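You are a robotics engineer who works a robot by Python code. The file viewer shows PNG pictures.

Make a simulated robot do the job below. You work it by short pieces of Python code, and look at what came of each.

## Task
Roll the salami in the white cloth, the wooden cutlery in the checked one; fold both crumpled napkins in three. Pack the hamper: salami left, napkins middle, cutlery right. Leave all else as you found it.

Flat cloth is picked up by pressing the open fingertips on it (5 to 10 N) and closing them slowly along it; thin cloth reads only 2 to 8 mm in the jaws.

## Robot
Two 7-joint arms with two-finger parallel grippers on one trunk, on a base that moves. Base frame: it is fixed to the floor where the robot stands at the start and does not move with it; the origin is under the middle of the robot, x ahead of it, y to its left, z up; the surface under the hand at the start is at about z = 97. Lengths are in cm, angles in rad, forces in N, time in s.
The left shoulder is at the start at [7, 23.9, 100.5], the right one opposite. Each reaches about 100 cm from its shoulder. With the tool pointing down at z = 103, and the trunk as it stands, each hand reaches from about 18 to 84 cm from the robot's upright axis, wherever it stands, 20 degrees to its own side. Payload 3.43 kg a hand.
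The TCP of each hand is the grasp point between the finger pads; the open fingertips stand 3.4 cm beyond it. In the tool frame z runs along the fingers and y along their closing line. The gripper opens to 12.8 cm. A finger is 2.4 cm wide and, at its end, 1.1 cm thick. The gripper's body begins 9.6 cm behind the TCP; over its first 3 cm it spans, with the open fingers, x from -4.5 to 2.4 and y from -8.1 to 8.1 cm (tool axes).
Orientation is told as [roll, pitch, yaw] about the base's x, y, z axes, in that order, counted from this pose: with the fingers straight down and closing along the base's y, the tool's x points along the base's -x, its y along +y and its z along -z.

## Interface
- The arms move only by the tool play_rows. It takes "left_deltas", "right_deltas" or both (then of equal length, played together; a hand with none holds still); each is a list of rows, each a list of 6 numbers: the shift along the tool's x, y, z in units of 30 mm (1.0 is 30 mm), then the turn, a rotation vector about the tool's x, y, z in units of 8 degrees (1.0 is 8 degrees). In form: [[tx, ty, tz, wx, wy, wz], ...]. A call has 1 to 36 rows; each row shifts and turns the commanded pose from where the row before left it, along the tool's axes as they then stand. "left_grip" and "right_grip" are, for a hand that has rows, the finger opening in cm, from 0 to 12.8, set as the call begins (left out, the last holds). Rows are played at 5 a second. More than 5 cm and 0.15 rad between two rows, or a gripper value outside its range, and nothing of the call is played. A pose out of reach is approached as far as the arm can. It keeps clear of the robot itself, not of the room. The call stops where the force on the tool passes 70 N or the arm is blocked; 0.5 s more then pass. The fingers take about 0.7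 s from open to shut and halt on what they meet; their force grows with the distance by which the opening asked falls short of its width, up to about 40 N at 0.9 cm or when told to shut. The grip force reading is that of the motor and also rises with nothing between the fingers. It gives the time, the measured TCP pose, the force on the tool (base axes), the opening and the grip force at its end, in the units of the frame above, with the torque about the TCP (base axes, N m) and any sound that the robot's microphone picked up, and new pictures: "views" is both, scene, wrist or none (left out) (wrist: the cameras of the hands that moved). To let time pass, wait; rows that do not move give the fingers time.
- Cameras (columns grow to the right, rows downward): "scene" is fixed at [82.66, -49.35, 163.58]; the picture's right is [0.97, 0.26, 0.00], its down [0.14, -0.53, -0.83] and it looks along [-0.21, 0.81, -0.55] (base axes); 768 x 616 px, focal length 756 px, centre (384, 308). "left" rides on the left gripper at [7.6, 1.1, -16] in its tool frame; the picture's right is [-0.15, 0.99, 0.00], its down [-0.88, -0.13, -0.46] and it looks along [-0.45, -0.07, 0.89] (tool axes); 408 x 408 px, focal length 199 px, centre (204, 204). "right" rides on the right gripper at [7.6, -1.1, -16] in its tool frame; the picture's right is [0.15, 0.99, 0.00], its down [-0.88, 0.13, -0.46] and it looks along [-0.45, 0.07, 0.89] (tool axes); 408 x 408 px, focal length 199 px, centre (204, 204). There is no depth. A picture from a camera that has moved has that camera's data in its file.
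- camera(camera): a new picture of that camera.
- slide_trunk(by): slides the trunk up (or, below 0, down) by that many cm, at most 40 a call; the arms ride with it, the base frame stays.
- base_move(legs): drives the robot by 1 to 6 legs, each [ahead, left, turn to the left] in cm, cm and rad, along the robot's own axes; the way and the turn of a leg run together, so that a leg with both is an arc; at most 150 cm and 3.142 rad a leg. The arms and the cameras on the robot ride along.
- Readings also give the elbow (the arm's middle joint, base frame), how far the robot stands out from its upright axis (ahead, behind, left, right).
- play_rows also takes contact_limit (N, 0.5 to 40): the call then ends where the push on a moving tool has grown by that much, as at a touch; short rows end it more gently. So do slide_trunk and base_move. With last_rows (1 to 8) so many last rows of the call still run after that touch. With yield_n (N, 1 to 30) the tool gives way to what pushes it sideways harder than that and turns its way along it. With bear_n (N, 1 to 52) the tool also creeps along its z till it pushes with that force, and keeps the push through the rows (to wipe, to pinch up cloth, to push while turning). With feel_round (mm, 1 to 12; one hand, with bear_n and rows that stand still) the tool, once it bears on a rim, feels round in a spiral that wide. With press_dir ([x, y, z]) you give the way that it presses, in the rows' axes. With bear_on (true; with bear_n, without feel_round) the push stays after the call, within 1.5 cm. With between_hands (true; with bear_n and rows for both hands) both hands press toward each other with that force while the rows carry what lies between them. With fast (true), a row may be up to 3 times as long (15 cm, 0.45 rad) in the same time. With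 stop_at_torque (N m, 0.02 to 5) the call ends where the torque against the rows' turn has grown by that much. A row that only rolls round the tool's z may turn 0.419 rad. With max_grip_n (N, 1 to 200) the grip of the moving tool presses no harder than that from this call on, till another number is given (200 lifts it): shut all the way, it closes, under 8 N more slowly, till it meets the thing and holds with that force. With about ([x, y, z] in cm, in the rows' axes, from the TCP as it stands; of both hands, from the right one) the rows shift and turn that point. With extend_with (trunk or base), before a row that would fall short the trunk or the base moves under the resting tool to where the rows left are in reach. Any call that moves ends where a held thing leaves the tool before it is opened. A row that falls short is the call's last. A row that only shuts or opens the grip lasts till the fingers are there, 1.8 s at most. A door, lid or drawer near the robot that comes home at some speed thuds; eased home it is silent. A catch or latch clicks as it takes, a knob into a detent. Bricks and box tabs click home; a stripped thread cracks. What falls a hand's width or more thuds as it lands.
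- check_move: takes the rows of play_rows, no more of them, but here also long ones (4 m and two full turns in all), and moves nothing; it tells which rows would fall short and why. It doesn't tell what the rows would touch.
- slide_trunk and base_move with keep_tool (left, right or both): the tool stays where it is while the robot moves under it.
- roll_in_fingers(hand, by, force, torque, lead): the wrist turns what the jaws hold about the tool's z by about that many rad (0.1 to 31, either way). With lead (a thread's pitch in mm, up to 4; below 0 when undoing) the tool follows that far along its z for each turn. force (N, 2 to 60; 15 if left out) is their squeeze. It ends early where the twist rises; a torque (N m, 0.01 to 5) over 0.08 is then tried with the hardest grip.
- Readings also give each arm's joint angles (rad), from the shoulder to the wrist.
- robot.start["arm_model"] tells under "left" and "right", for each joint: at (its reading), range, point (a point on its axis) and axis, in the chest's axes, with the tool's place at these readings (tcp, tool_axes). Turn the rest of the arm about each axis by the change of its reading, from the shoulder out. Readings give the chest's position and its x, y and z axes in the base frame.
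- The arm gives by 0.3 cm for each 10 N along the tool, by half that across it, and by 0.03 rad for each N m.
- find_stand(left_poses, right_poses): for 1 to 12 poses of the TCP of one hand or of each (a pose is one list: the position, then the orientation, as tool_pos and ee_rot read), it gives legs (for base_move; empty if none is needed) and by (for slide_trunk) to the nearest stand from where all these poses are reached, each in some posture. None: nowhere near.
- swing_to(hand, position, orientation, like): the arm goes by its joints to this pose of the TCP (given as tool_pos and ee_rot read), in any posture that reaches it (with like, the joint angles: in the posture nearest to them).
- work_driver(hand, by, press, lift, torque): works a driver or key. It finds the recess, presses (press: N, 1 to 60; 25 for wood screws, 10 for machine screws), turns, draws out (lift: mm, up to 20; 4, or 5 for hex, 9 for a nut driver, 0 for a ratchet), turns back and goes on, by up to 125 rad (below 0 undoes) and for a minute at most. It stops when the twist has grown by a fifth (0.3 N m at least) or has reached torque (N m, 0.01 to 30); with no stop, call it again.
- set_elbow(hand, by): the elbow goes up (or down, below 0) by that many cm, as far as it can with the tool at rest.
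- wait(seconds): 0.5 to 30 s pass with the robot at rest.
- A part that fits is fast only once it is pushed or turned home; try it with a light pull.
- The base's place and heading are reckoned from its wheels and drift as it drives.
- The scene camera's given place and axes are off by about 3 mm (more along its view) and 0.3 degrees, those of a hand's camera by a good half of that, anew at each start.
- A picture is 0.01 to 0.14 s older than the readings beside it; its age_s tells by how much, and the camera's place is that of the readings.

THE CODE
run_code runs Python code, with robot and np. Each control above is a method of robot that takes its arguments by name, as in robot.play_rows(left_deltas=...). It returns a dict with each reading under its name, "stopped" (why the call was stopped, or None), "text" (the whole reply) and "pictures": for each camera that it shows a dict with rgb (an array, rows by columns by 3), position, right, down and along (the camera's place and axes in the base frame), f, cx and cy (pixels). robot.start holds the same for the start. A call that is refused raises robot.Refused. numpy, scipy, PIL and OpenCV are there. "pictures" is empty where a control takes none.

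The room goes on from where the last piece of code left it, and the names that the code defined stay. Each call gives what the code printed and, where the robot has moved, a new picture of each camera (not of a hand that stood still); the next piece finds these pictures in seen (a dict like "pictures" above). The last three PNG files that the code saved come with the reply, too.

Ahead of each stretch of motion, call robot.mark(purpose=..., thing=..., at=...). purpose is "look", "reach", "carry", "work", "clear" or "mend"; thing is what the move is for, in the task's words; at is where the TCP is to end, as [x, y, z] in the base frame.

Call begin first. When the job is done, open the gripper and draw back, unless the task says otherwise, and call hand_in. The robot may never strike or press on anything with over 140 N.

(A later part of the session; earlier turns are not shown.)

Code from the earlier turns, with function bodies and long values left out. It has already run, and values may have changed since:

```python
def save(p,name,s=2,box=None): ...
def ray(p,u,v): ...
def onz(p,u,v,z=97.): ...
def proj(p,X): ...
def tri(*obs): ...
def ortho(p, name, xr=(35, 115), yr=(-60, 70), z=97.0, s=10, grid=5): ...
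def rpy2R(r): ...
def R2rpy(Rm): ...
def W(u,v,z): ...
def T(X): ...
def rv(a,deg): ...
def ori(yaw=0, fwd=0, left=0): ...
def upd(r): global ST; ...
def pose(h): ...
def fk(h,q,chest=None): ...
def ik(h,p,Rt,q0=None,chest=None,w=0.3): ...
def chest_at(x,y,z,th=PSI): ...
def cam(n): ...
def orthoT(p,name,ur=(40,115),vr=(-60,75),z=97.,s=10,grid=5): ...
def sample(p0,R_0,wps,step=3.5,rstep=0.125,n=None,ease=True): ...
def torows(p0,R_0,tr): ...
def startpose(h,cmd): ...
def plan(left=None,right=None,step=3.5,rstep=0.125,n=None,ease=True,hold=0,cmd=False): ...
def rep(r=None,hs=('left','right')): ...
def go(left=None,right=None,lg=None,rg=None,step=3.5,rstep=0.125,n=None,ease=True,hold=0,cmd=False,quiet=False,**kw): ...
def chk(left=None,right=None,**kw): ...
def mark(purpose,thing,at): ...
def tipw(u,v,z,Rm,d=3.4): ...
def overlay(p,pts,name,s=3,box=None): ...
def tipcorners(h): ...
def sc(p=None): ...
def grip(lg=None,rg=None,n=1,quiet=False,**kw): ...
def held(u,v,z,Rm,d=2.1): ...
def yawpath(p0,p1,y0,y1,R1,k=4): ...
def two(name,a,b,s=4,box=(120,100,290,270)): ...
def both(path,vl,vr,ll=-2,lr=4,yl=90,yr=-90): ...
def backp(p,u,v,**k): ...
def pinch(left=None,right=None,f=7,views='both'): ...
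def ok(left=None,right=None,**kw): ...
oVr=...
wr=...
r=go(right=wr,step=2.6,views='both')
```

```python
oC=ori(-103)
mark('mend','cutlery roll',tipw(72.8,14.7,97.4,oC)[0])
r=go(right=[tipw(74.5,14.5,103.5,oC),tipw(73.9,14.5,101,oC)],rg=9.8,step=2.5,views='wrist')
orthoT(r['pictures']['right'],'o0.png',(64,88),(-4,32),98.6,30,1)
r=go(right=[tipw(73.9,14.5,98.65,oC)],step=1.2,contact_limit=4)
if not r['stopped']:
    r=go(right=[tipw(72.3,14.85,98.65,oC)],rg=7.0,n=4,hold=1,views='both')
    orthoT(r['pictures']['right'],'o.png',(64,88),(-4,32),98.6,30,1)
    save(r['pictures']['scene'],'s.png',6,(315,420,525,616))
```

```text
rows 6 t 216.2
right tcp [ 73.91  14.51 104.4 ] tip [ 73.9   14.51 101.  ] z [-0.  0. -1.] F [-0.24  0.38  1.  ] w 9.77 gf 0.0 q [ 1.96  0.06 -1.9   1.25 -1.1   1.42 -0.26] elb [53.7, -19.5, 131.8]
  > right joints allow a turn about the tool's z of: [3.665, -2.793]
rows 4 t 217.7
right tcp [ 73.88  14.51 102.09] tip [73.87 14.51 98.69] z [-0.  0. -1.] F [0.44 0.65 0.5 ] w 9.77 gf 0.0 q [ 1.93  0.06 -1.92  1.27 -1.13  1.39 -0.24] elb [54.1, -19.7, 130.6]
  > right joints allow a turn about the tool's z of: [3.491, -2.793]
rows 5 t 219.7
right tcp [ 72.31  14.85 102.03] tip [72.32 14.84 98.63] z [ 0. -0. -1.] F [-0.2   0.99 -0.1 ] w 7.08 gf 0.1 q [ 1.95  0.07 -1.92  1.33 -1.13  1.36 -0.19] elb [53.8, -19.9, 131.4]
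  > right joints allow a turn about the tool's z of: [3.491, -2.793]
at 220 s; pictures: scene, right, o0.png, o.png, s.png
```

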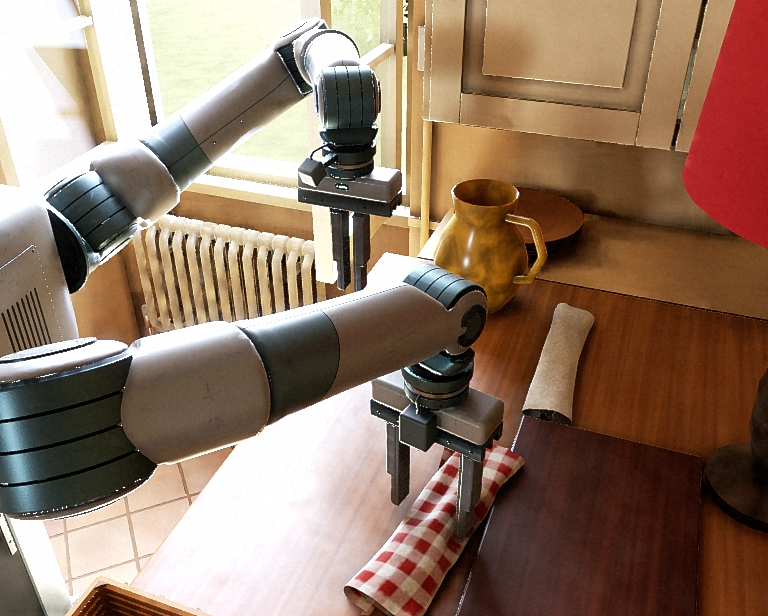

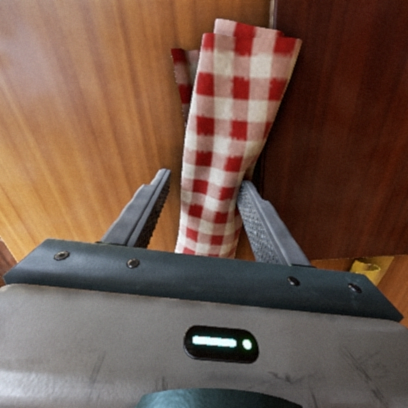

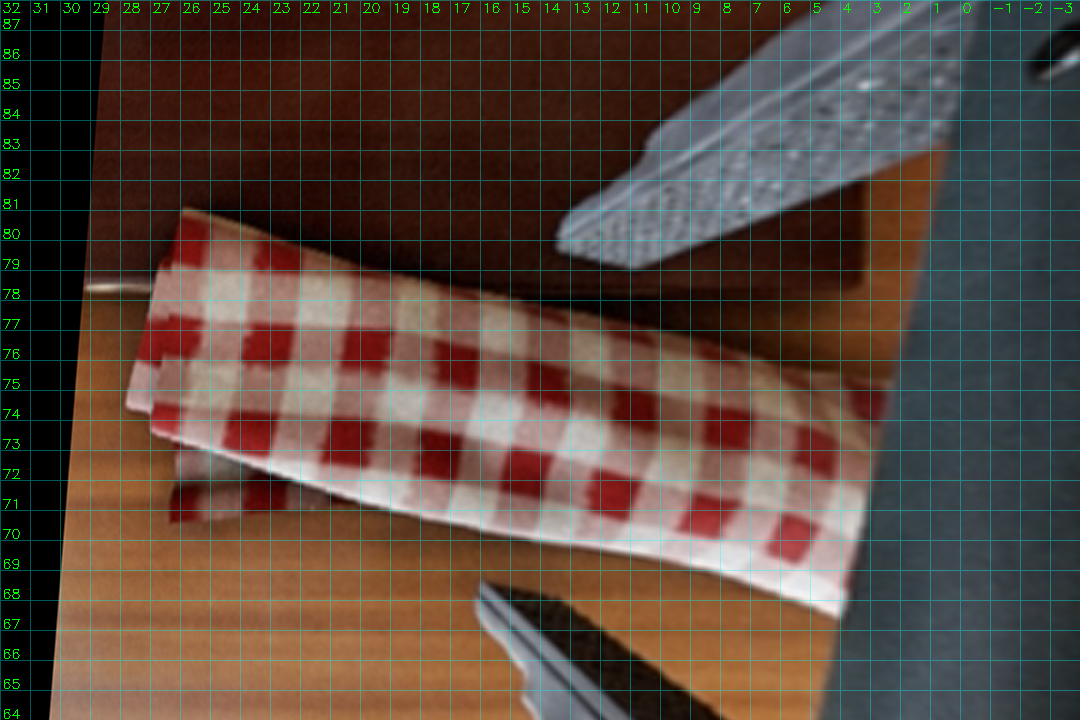

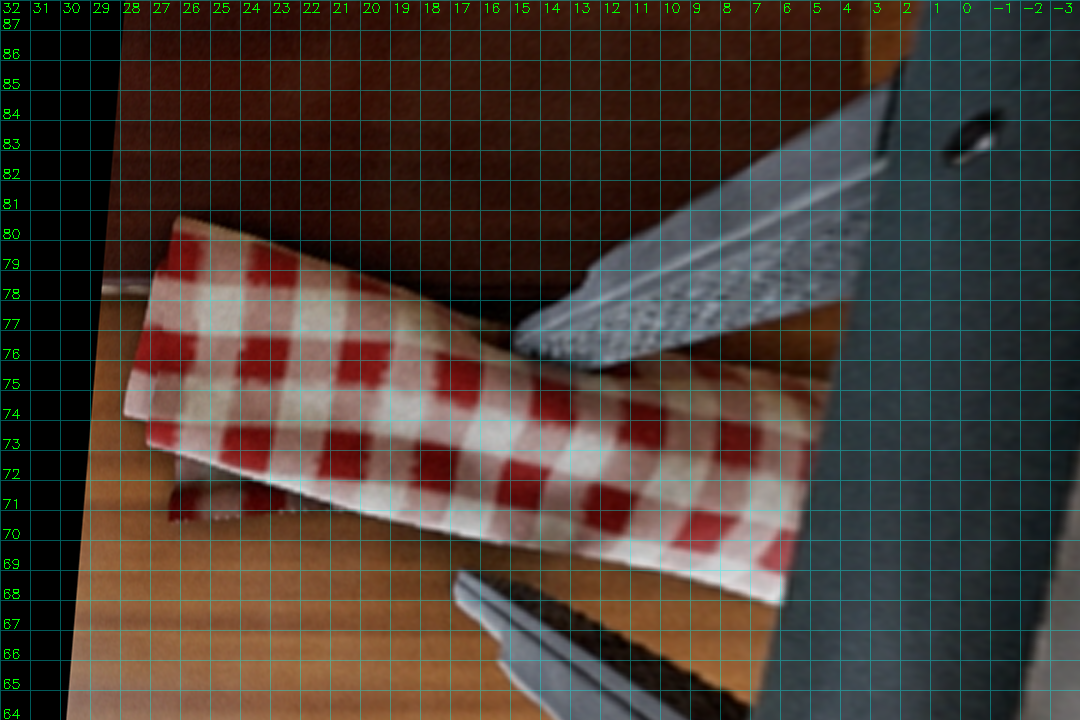

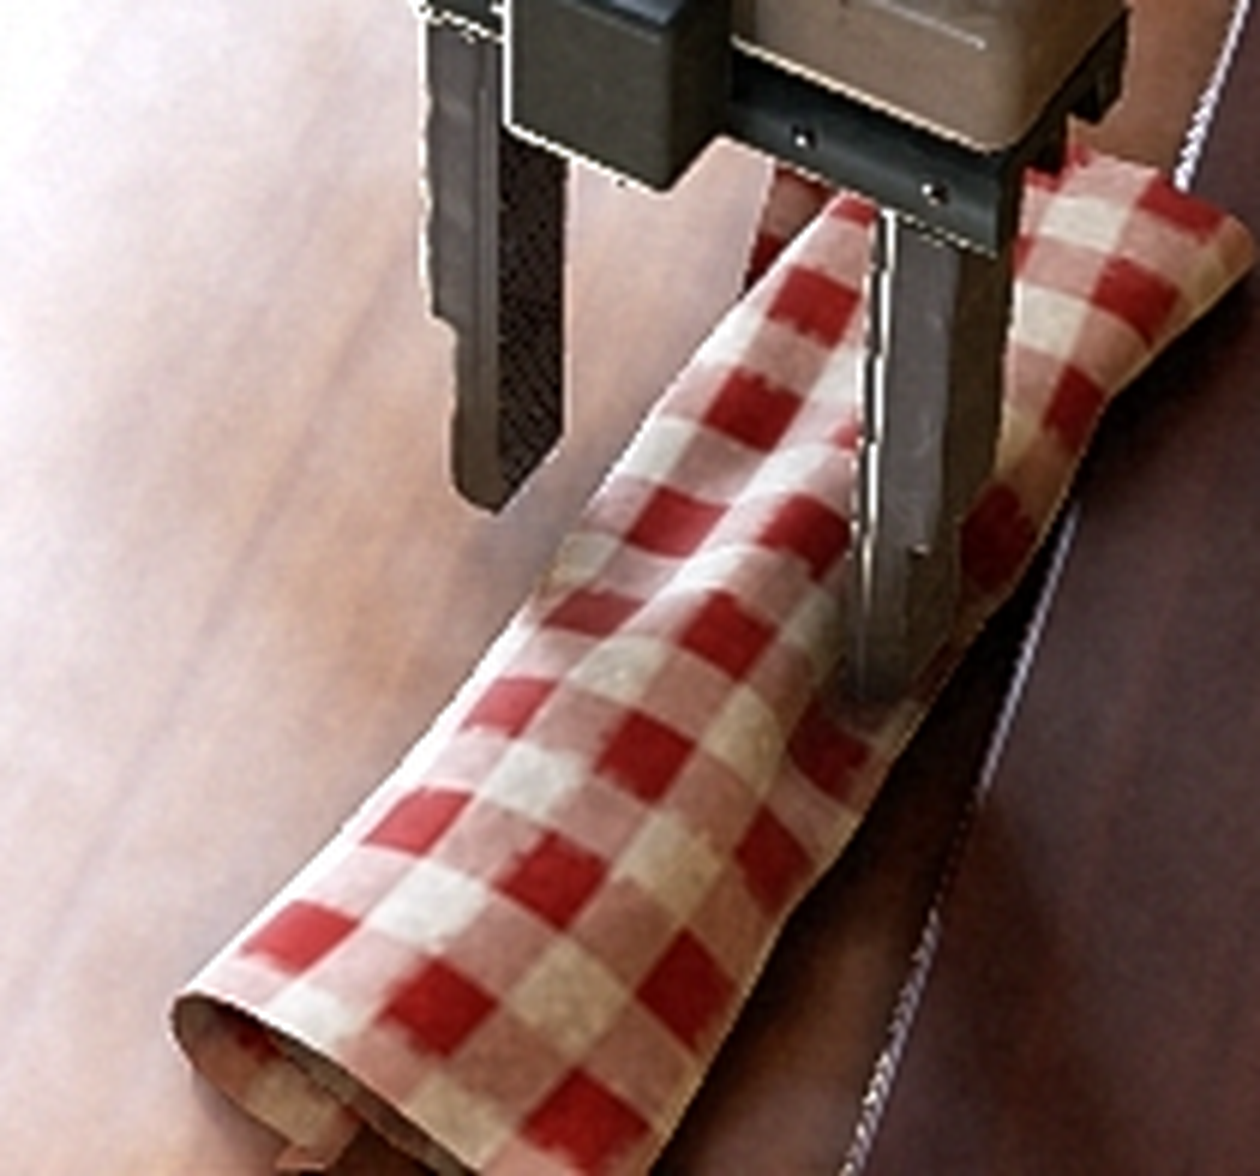

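```python
oC=ori(-92)
r=go(right=[tipw(72.9,14.5,101.8,ori(-101))],rg=7.6,step=1.5,quiet=True)
r=go(right=[tipw(72.5,10.7,101.3,oC)],rg=9.0,step=1.5,views='wrist')
orthoT(r['pictures']['right'],'o.png',(64,84),(-4,30),97.8,34,1)
```

```text
rows 5 t 222.5
right tcp [ 72.47  10.72 104.66] tip [ 72.48  10.73 101.26] z [ 0.  0. -1.] F [0.23 0.73 0.4 ] w 8.98 gf 0.0 q [ 1.97  0.16 -1.89  1.4  -1.14  1.41 -0.41] elb [52.8, -23.9, 132.4]
  > right joints allow a turn about the tool's z of: [3.84, -2.618]
at 223 s; pictures: scene, right, o.png
```

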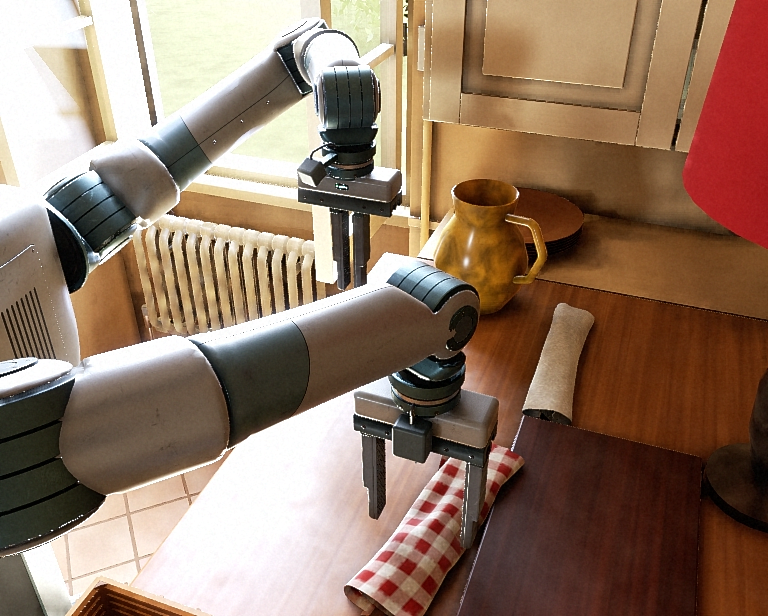

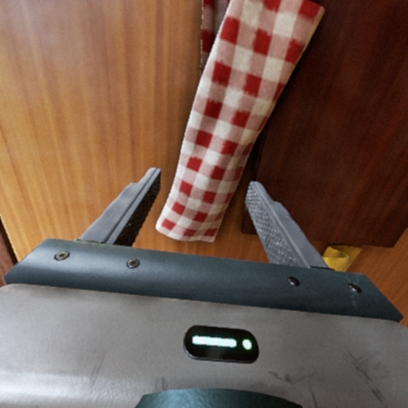

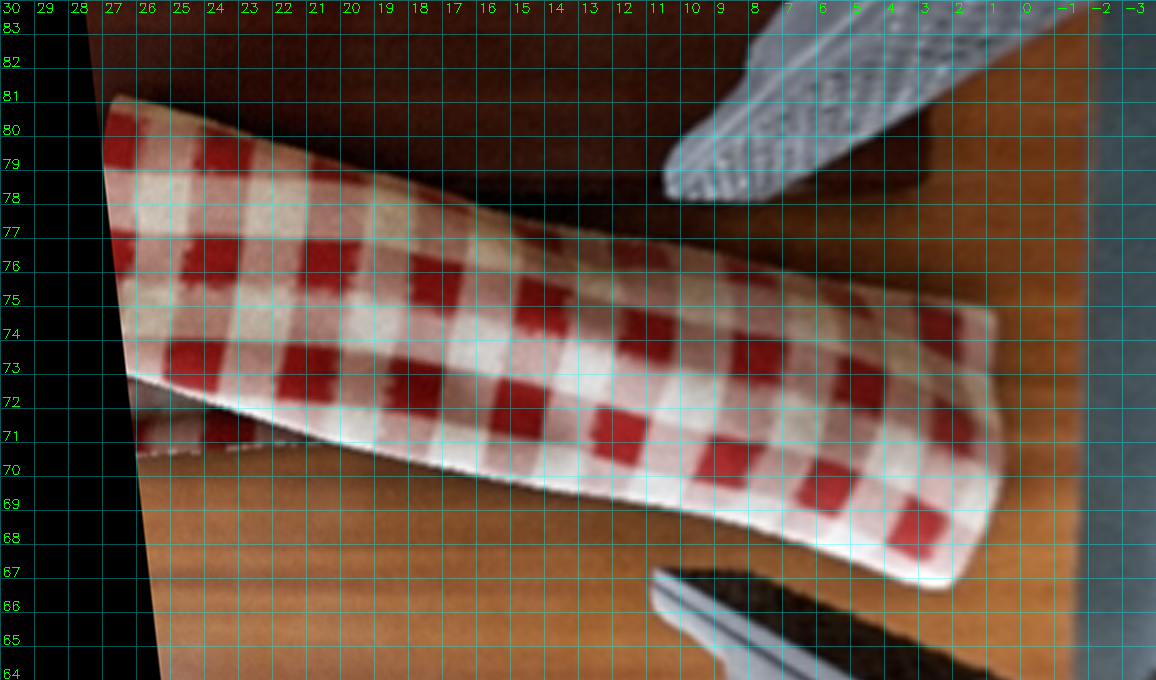

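```python
r=go(right=[tipw(72.55,10.7,97.25,oC)],step=1.2,contact_limit=4)
if T(pose('right')[0]+pose('right')[1][:,2]*3.4)[2]<97.6:
    r=go(right=[tipw(71.9,10.8,97.25,ori(-100))],rg=6.5,n=4,quiet=True)
    r=grip(rg=0,n=8,max_grip_n=35,views='both')
    orthoT(r['pictures']['right'],'o.png',(62,84),(-4,30),98.3,34,1)
    save(r['pictures']['scene'],'s.png',6,(315,420,525,616))
```

```text
rows 5 t 224.8
right tcp [ 72.53  10.63 100.66] tip [72.53 10.63 97.26] z [ 0.  0. -1.] F [ 0.02 -0.2   0.9 ] w 8.98 gf 0.1 q [ 1.92  0.17 -1.91  1.42 -1.18  1.36 -0.39] elb [53.6, -24.1, 130.3]
  > right joints allow a turn about the tool's z of: [3.665, -2.618]
right tcp [ 71.86  10.89 100.72] tip [71.85 10.87 97.32] z [-0.   -0.01 -1.  ] F [ 1.41 -0.06  3.  ] w 2.46 gf 29.7 q [ 1.95  0.15 -1.94  1.43 -1.15  1.34 -0.24] elb [53.4, -23.6, 131.1]
  > left_mean force: [0.18, -0.13, -1.04]
  > right_mean force: [0.54, 0.06, 2.55]
  > right joints allow a turn about the tool's z of: [3.665, -2.793]
at 230 s; pictures: scene, right, o.png, s.png
```

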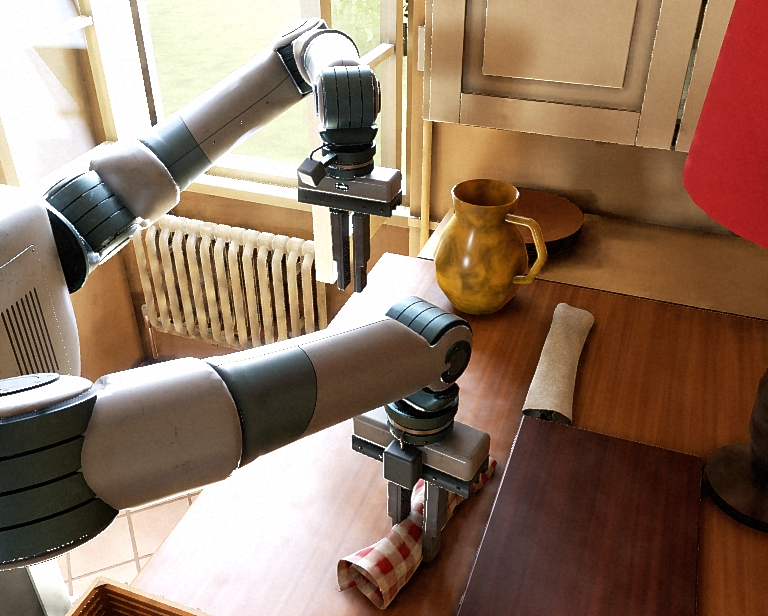

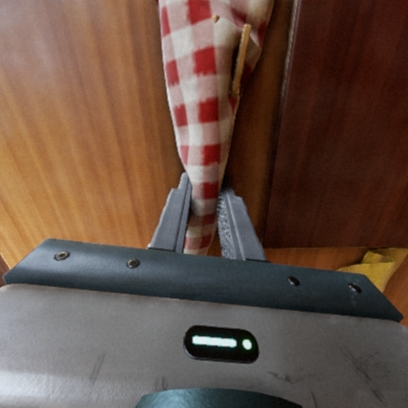

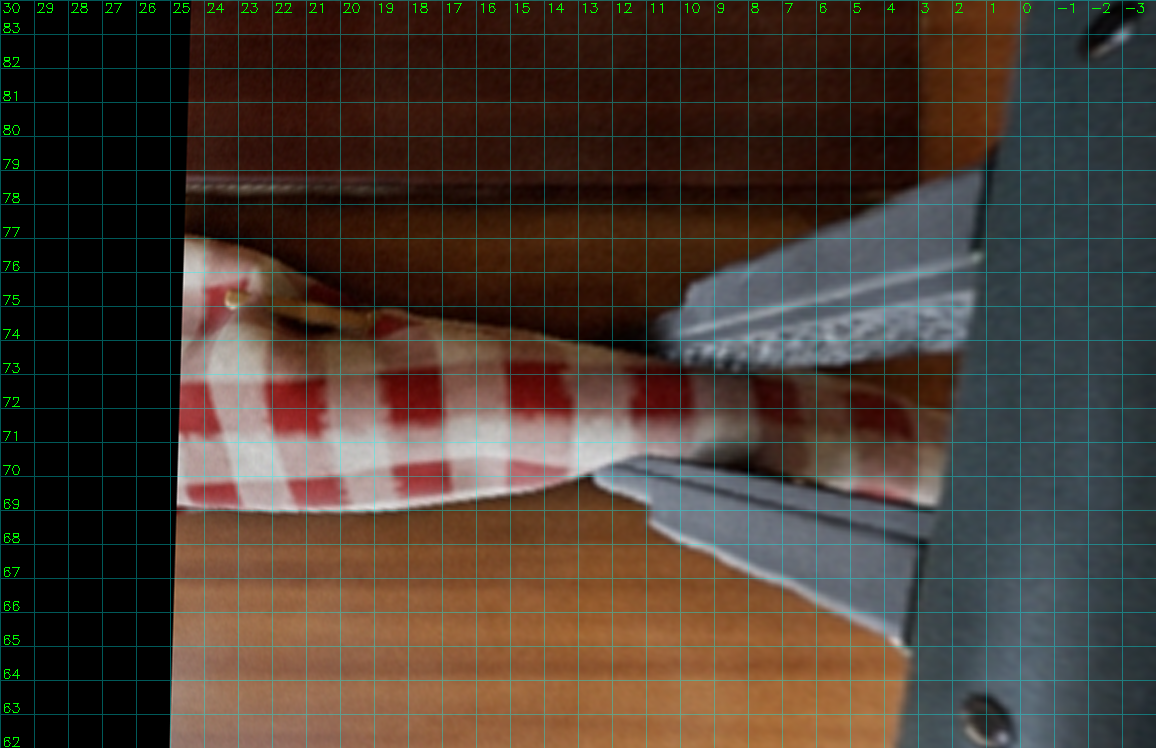

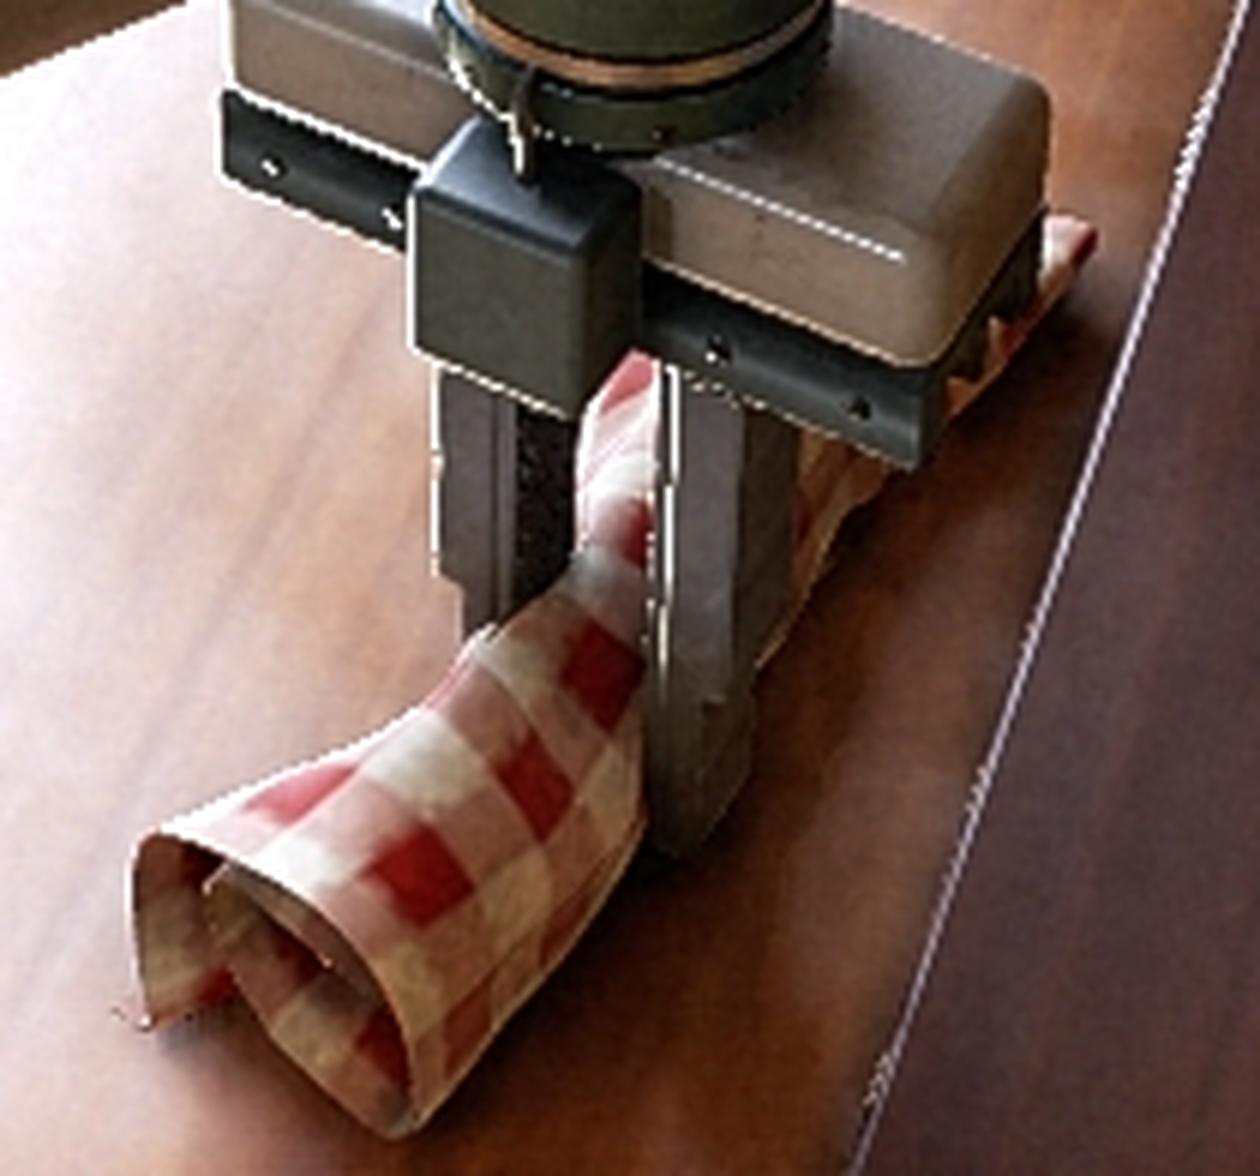

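```python
wr=[tipw(71.9,10.8,101,ori(-100))+(1.2,),tipw(74,11.5,105.5,ori(-96))+(1.6,),tipw(81,13,107.3,ori(-90,7)),tipw(87.5,13.5,107.0,ori(-90,13))]
if ok(right=wr):
    mark('carry','cutlery roll',tipw(82,13.5,98.8,oVr)[0])
    r=go(right=wr,step=2.0,views='both')
    save(r['pictures']['scene'],'s.png',5,(450,380,700,616))
    save(r['pictures']['right'],'r.png',3,(60,0,350,270))
```

```text
rows 15 t 235.4
right tcp [ 86.76  13.43 110.27] tip [ 87.53  13.43 106.96] z [ 0.23 -0.   -0.97] F [-1.01  1.   -0.6 ] w 2.42 gf 27.9 q [ 1.93 -0.07 -1.87  0.78 -1.25  1.45 -0.77] elb [54.2, -14.2, 130.7]
  > right joints allow a turn about the tool's z of: [3.84, -2.094]
at 236 s; pictures: scene, right, s.png, r.png
```

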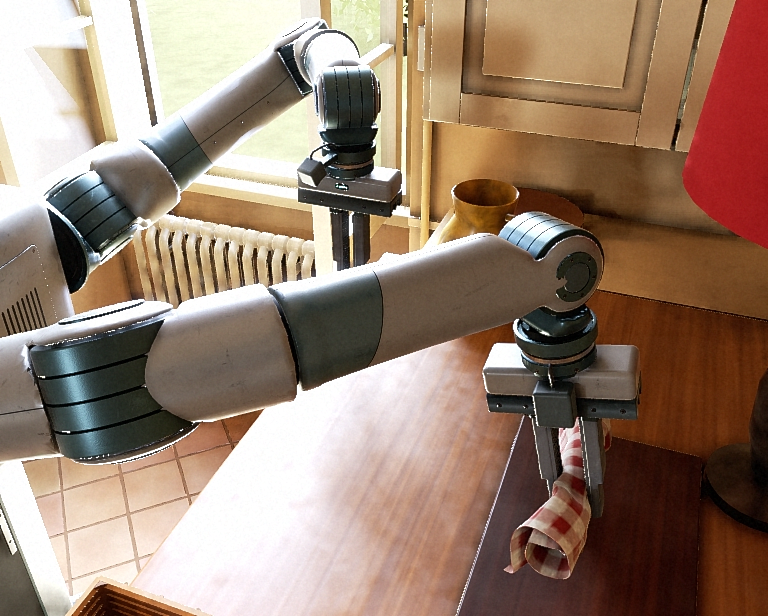

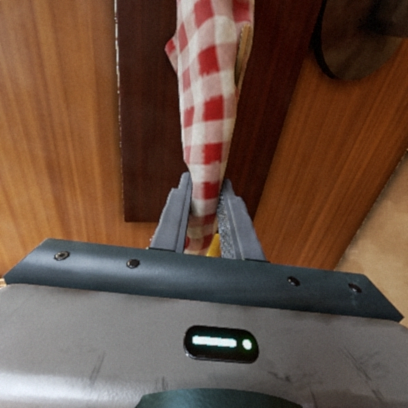

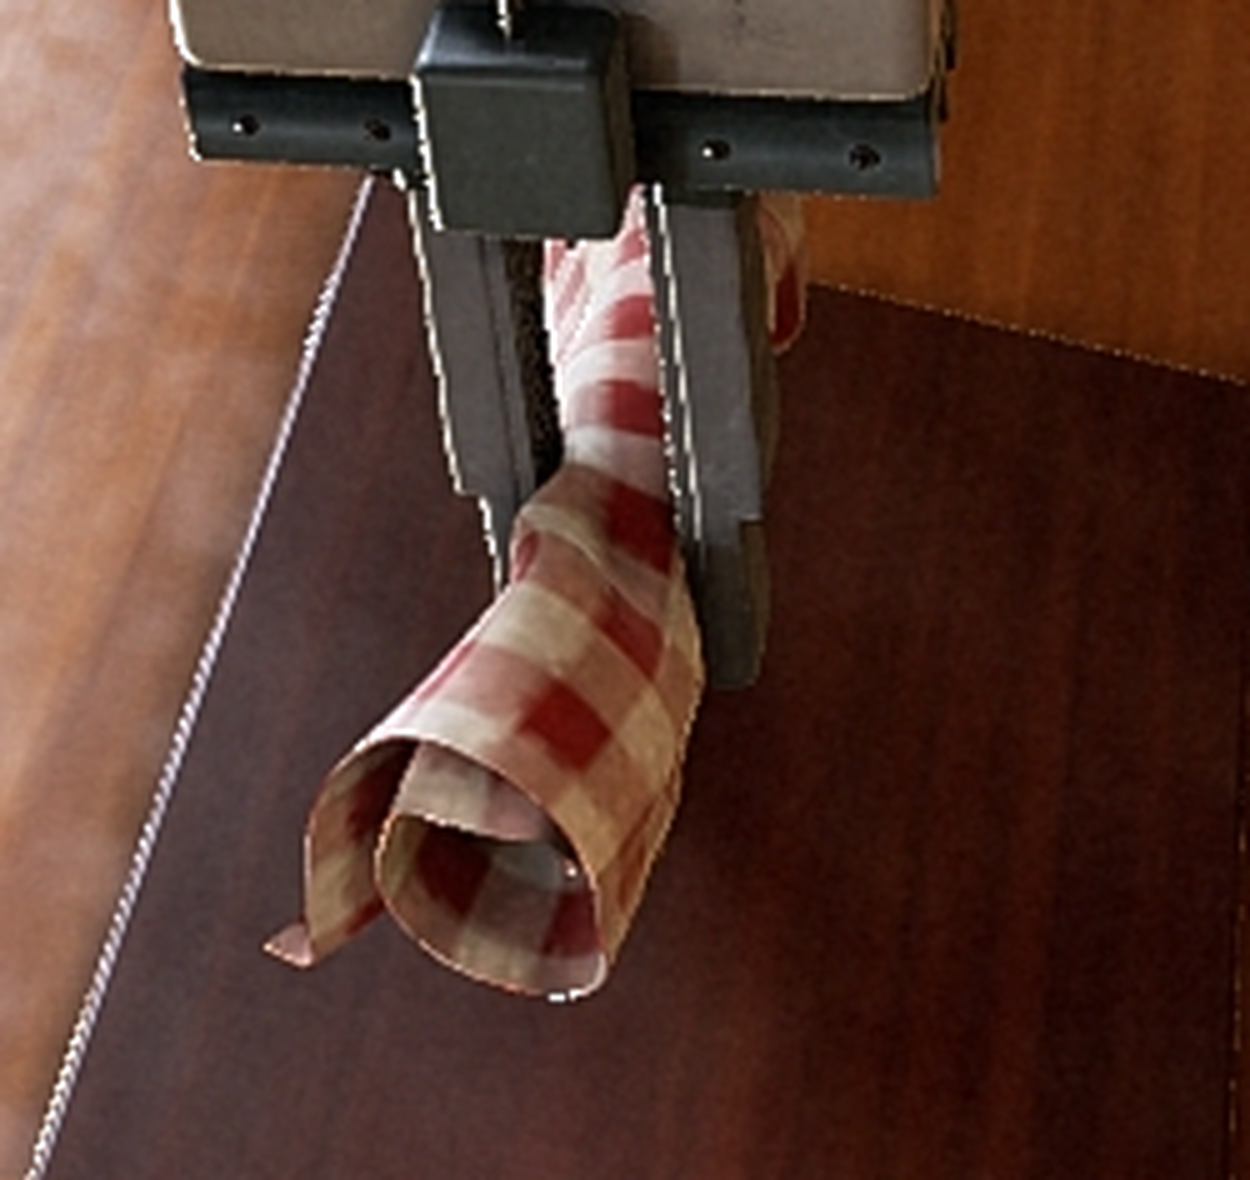

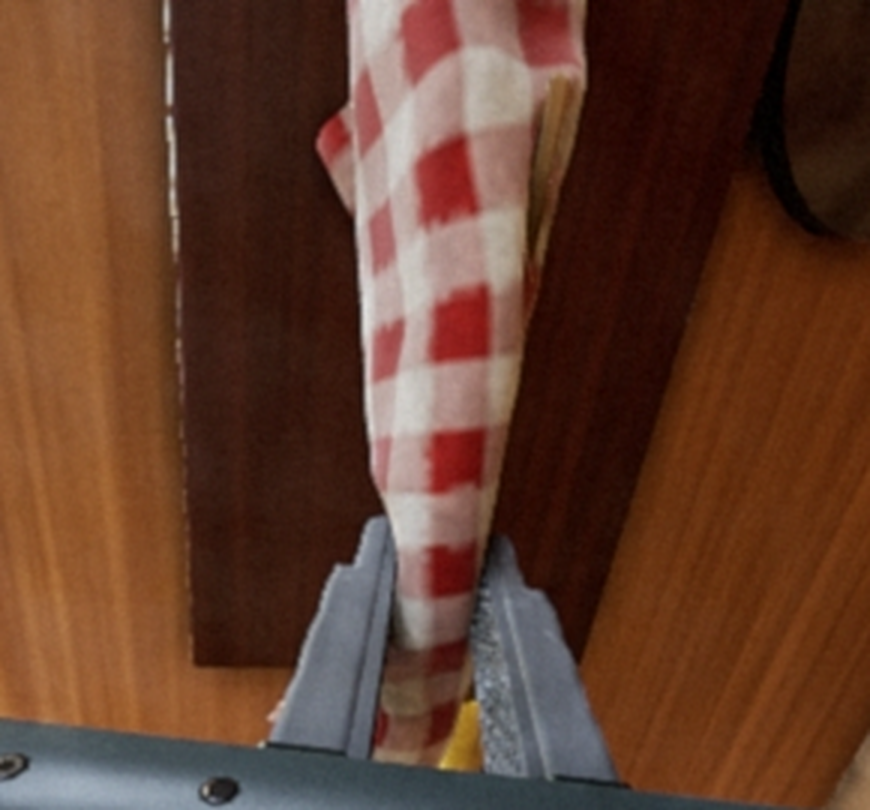

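```python
print(backp(sc(),503,569,v_=4.0),backp(sc(),560,579,v_=4.0))
wr=[tipw(88.3,13.5,103.3,ori(-90,13)),tipw(86,13.5,101.7,ori(-90,9)),tipw(83.8,13.5,100.3,ori(-90,4)),tipw(82.5,13.5,99.2,oVr),tipw(82.2,13.5,98.85,oVr)]
if ok(right=wr):
    r=go(right=wr,step=1.0,contact_limit=6,views='both')
    save(r['pictures']['scene'],'s0.png',5,(430,400,680,616))
    mark('clear','cutlery roll',tipw(82.2,13.5,106,oVr)[0])
    r=grip(rg=6.0,n=3,quiet=True)
    r=go(right=[tipw(82.2,13.5,103,oVr),tipw(81,15,107,oVr)],step=2,views='both')
    save(r['pictures']['scene'],'s.png',5,(430,400,680,616))
    orthoT(r['pictures']['right'],'o.png',(72,94),(0,34),99.8,34,1)
```

```text
[ 82.44   4.   106.79] [ 87.41   4.   107.71]
rows 13 t 242.6
right tcp [ 82.16  13.55 102.3 ] tip [82.16 13.55 98.9 ] z [ 0.  0. -1.] F [ 2.22 -0.08  2.1 ] w 2.41 gf 27.7 q [ 1.84 -0.05 -1.89  0.83 -1.15  1.51 -0.75] elb [55.3, -15.0, 126.8]
  > right joints allow a turn about the tool's z of: [3.84, -2.269]
rows 6 t 245.5
right tcp [ 81.03  14.93 110.38] tip [ 81.03  14.93 106.98] z [ 0. -0. -1.] F [0.17 0.32 0.6 ] w 6.01 gf 0.1 q [ 1.93 -0.1  -1.84  0.74 -1.11  1.64 -0.77] elb [54.1, -12.8, 130.6]
  > right joints allow a turn about the tool's z of: [4.014, -2.269]
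at 246 s; pictures: scene, right, s0.png, s.png, o.png
```

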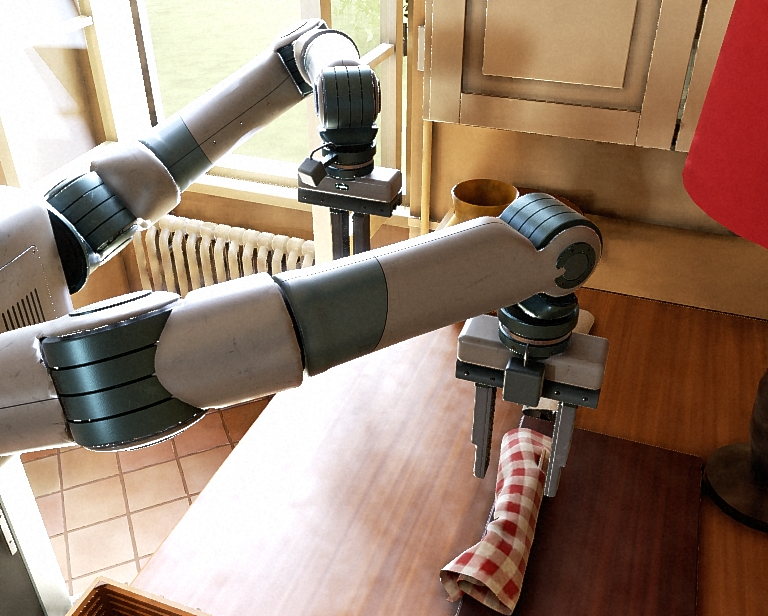

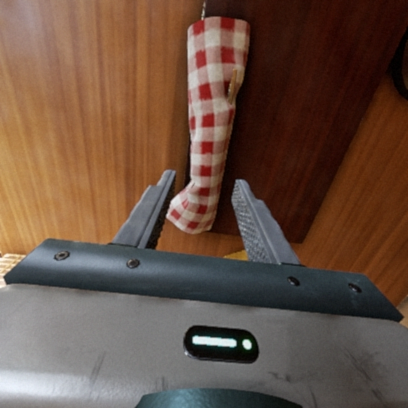

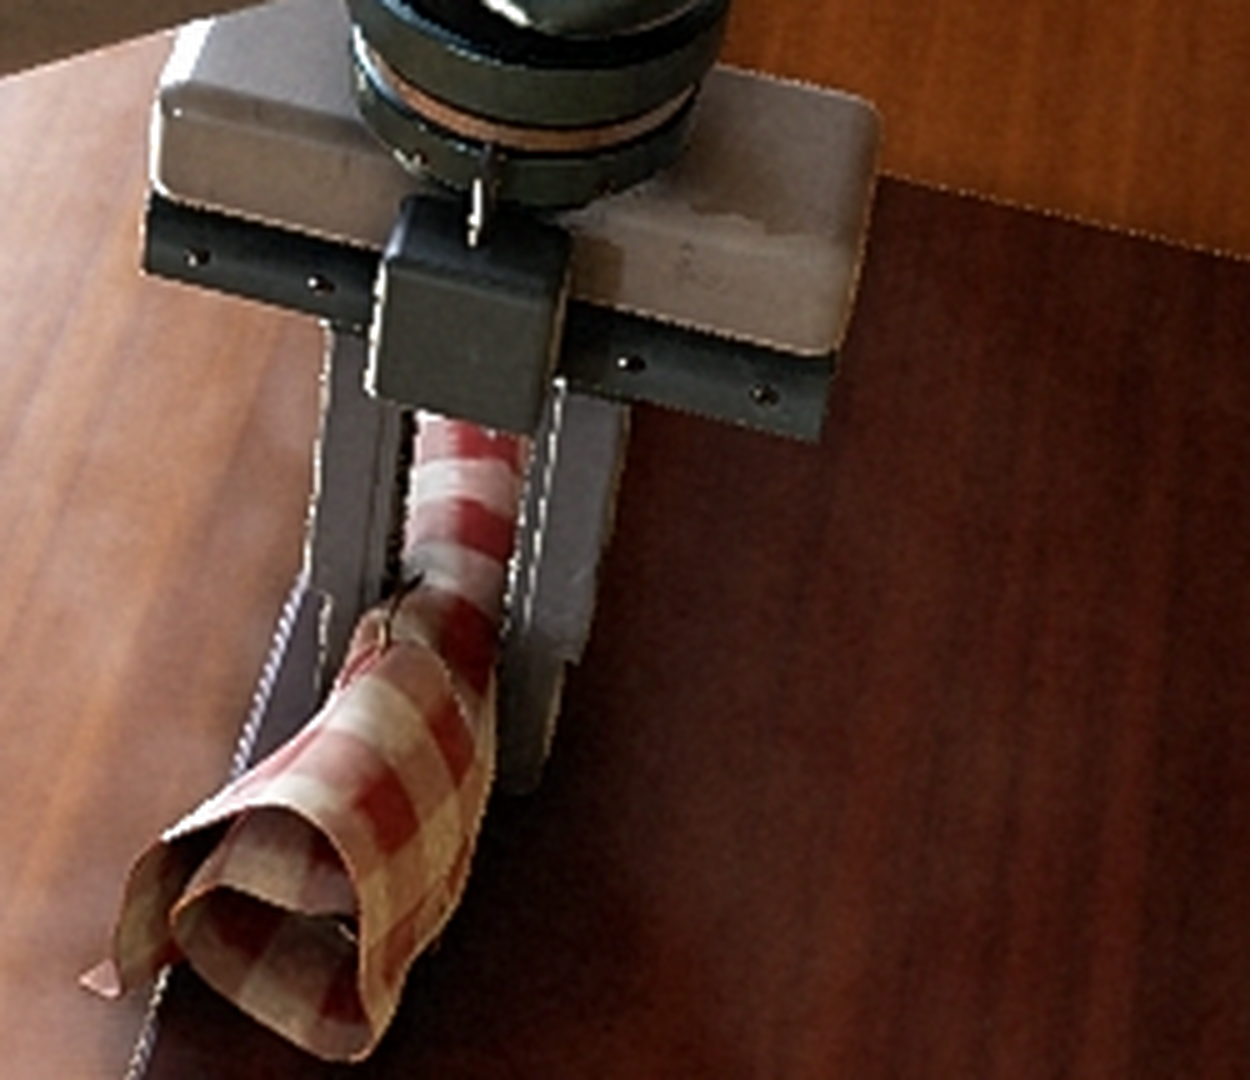

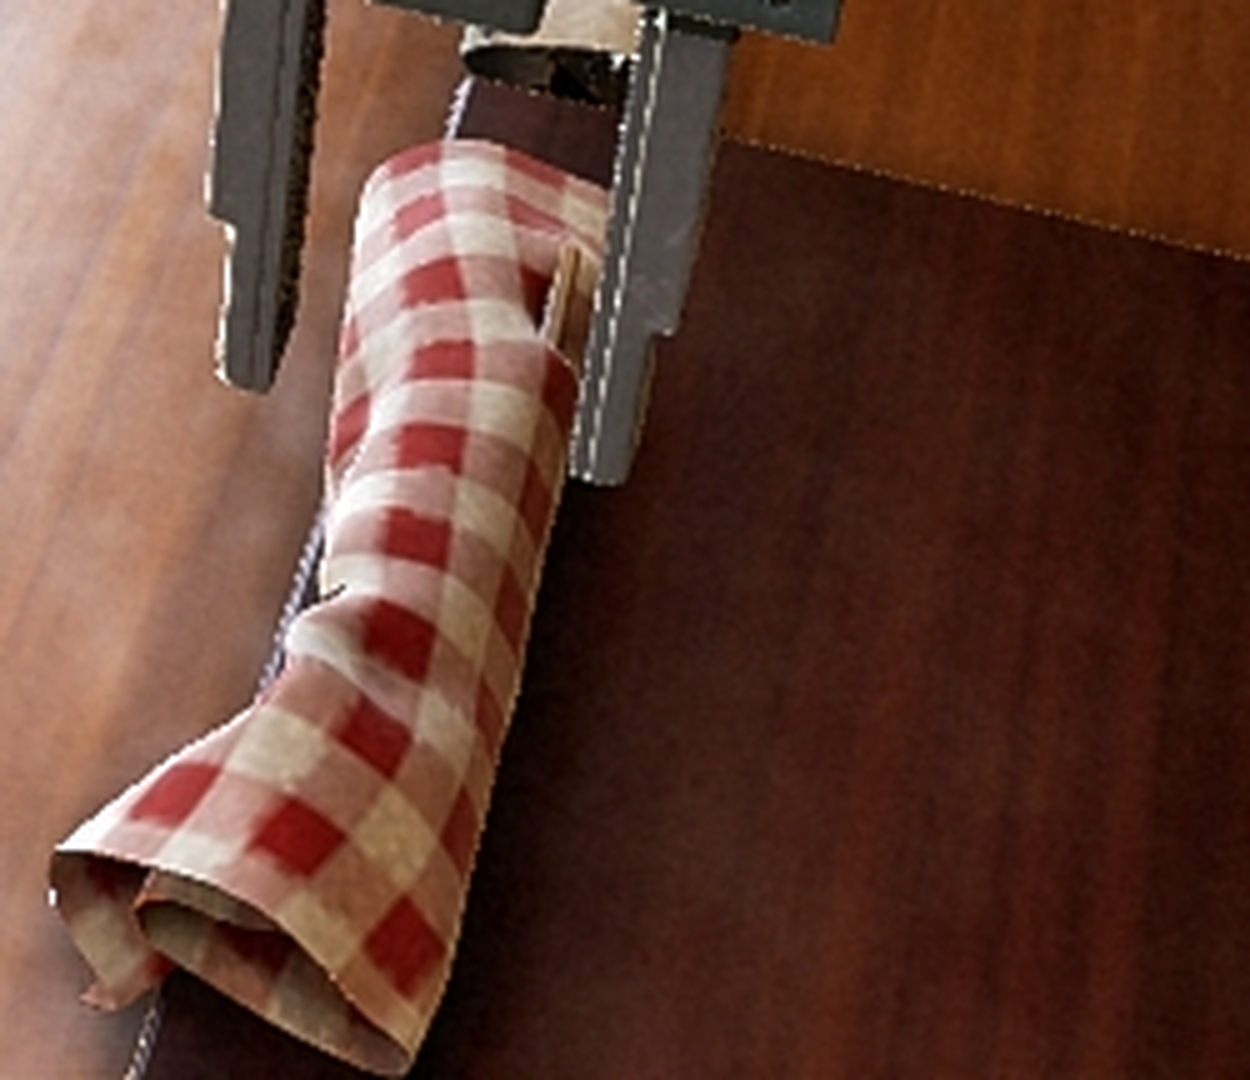

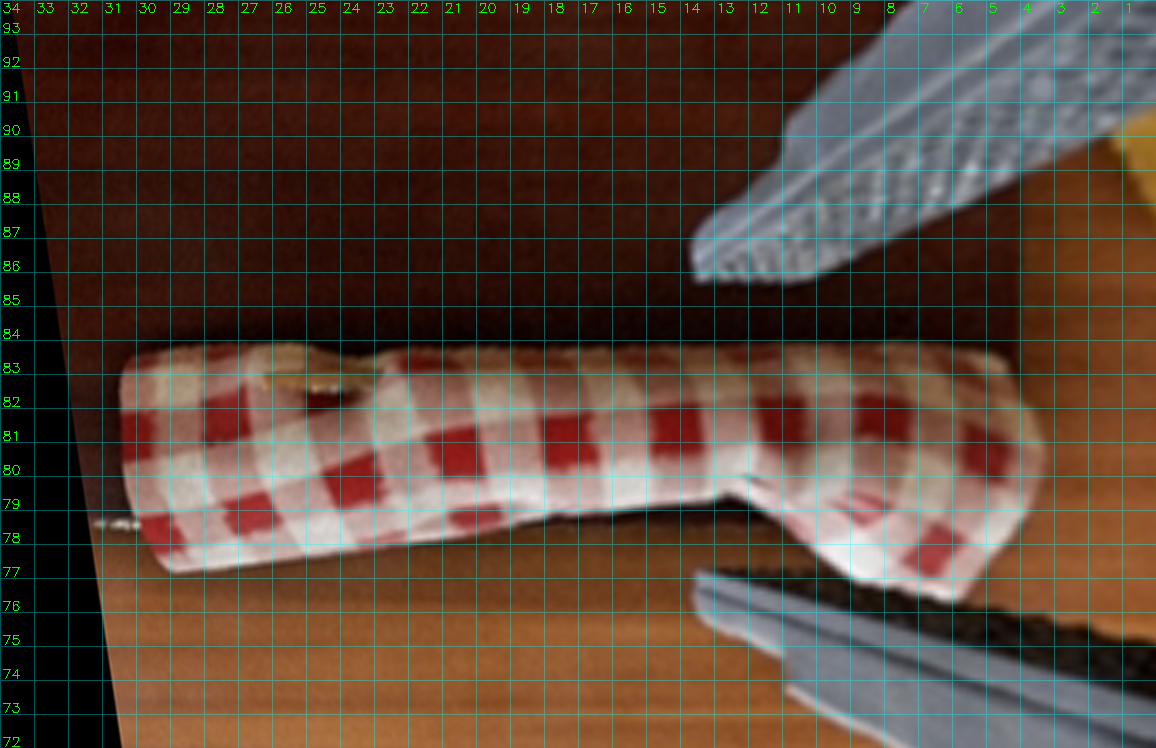

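```python
mark('mend','cutlery roll',tipw(66,10,98.4,ori(-90,32))[0])
r=go(right=[tipw(81.4,16.7,102.5,oVr)],rg=7.0,step=2.5,quiet=True)
r=go(right=[tipw(81.4,16.7,98.55,oVr)],step=1.2,contact_limit=4)
if T(pose('right')[0]+pose('right')[1][:,2]*3.4)[2]<99:
    r=grip(rg=0,n=6,max_grip_n=20,views='both')
    save(r['pictures']['scene'],'s0.png',5,(430,400,680,616))
```

```text
rows 5 t 249.3
right tcp [ 81.4   16.66 101.89] tip [81.41 16.68 98.49] z [ 0.    0.01 -1.  ] F [0.25 0.53 0.5 ] w 7.01 gf 0.1 q [ 1.82 -0.1  -1.87  0.79 -1.16  1.51 -0.72] elb [55.39, -12.6, 126.1]
  > right joints allow a turn about the tool's z of: [3.84, -2.269]
right tcp [ 81.34  16.72 101.95] tip [81.35 16.72 98.55] z [ 0.  0. -1.] F [-2.27 -0.43  1.7 ] w 2.48 gf 18.7 q [ 1.83 -0.11 -1.87  0.79 -1.17  1.52 -0.72] elb [55.4, -12.5, 126.2]
  > left_mean force: [-0.29, -0.45, -1.14]
  > right_mean force: [-0.01, 0.22, 1.16]
  > right joints allow a turn about the tool's z of: [3.84, -2.269]
at 253 s; pictures: scene, right, s0.png
```

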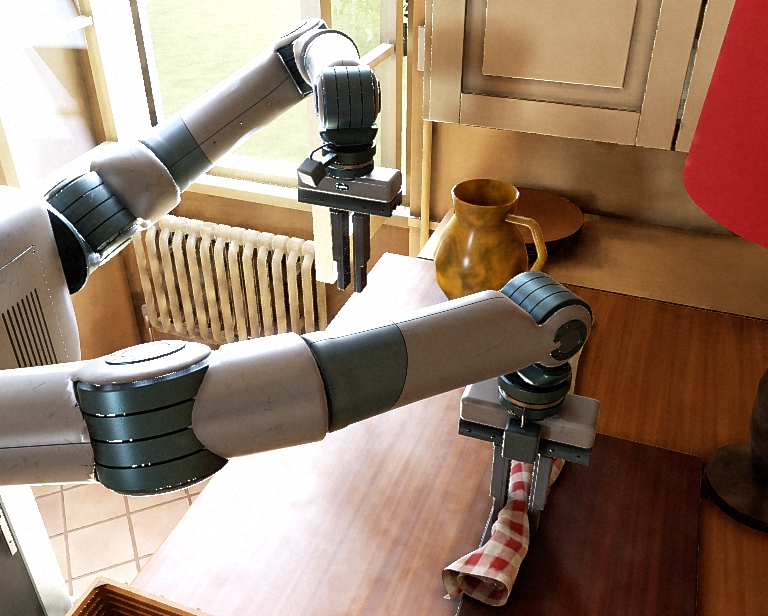

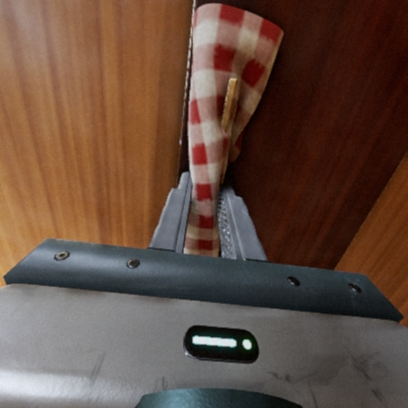

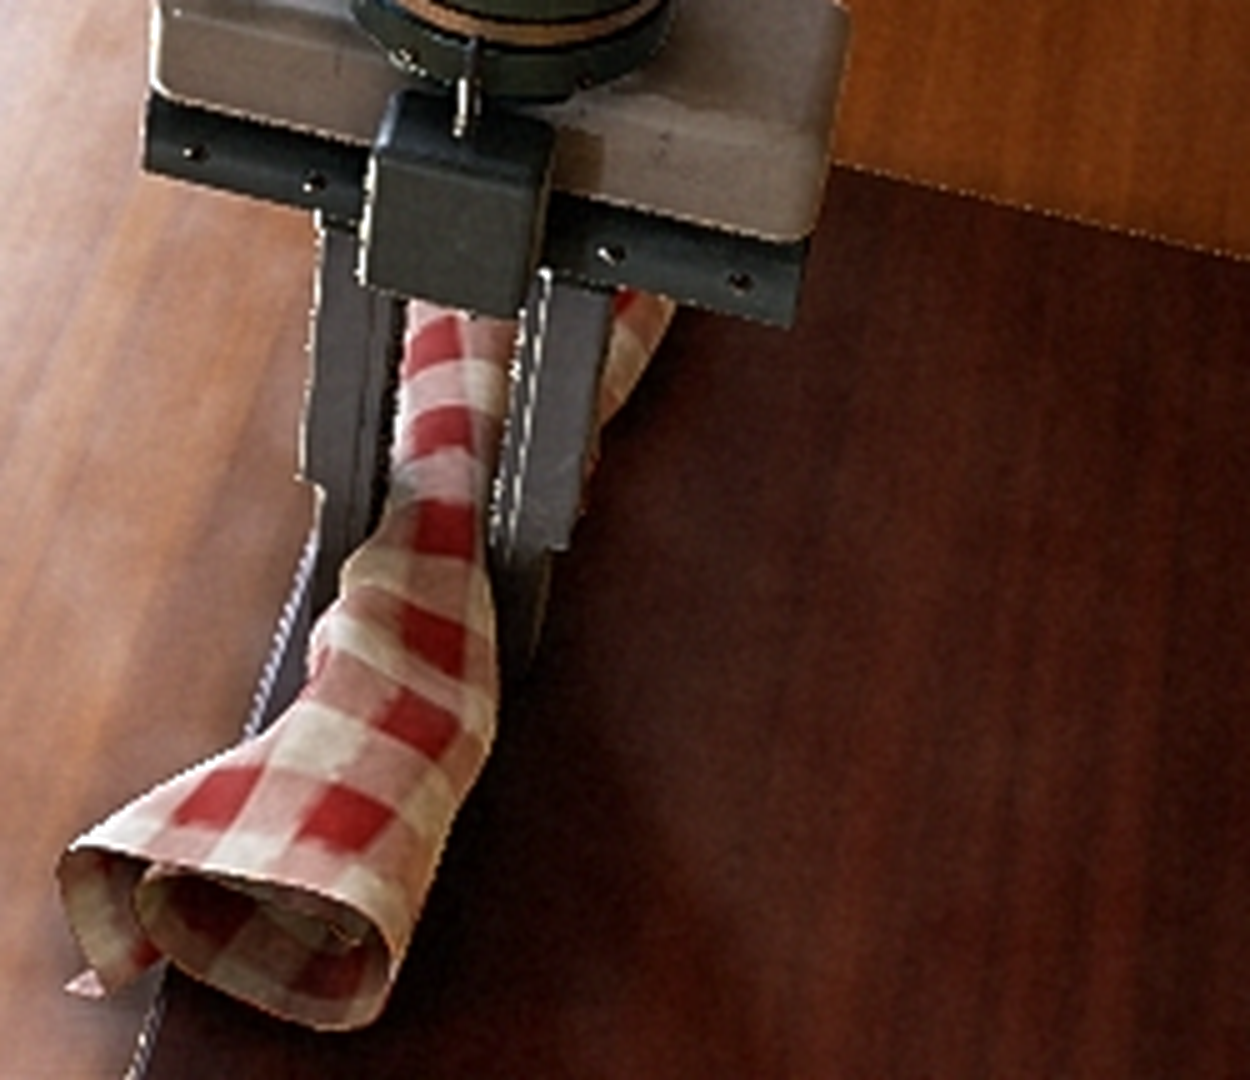

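```python
wr=[tipw(81,16.6,102,oVr)+(1.5,),tipw(72,13.5,104.5,ori(-90,14)),tipw(61.5,11.5,103.5,ori(-90,30))]
wr2=[tipw(62.5,11.5,101,ori(-90,32)),tipw(65,11.5,99.3,ori(-90,34)),tipw(67,11.5,98.7,ori(-90,35))]
if ok(right=wr+wr2):
    r=go(right=wr,step=2.2,views='both')
    save(r['pictures']['scene'],'s0.png',5,(200,400,450,616))
    if not r['stopped']:
        r=go(right=wr2,step=1.0,views='both')
        save(r['pictures']['scene'],'s.png',5,(230,400,480,616))
        save(r['pictures']['right'],'r.png',3,(60,0,350,270))
```

```text
rows 14 t 258.2
right tcp [ 59.81  11.47 106.49] tip [ 61.5   11.46 103.54] z [ 0.5  -0.   -0.87] F [0.79 1.18 0.7 ] w 2.47 gf 17.8 q [ 2.27  0.16 -1.97  2.15 -1.62  1.17  0.4 ] elb [46.6, -23.2, 143.2]
  > right joints allow a turn about the tool's z of: [2.618, -3.316]
rows 10 t 261.1
right tcp [ 65.04  11.55 101.49] tip [66.98 11.57 98.7 ] z [ 0.57  0.   -0.82] F [-1.09  1.8  -1.8 ] w 2.5 gf 18.8 q [ 2.17  0.13 -2.08  2.1  -1.85  1.14  0.47] elb [49.5, -22.3, 139.3]
  > right joints allow a turn about the tool's z of: [2.967, -3.665]
at 261 s; pictures: scene, right, s0.png, s.png, r.png
```

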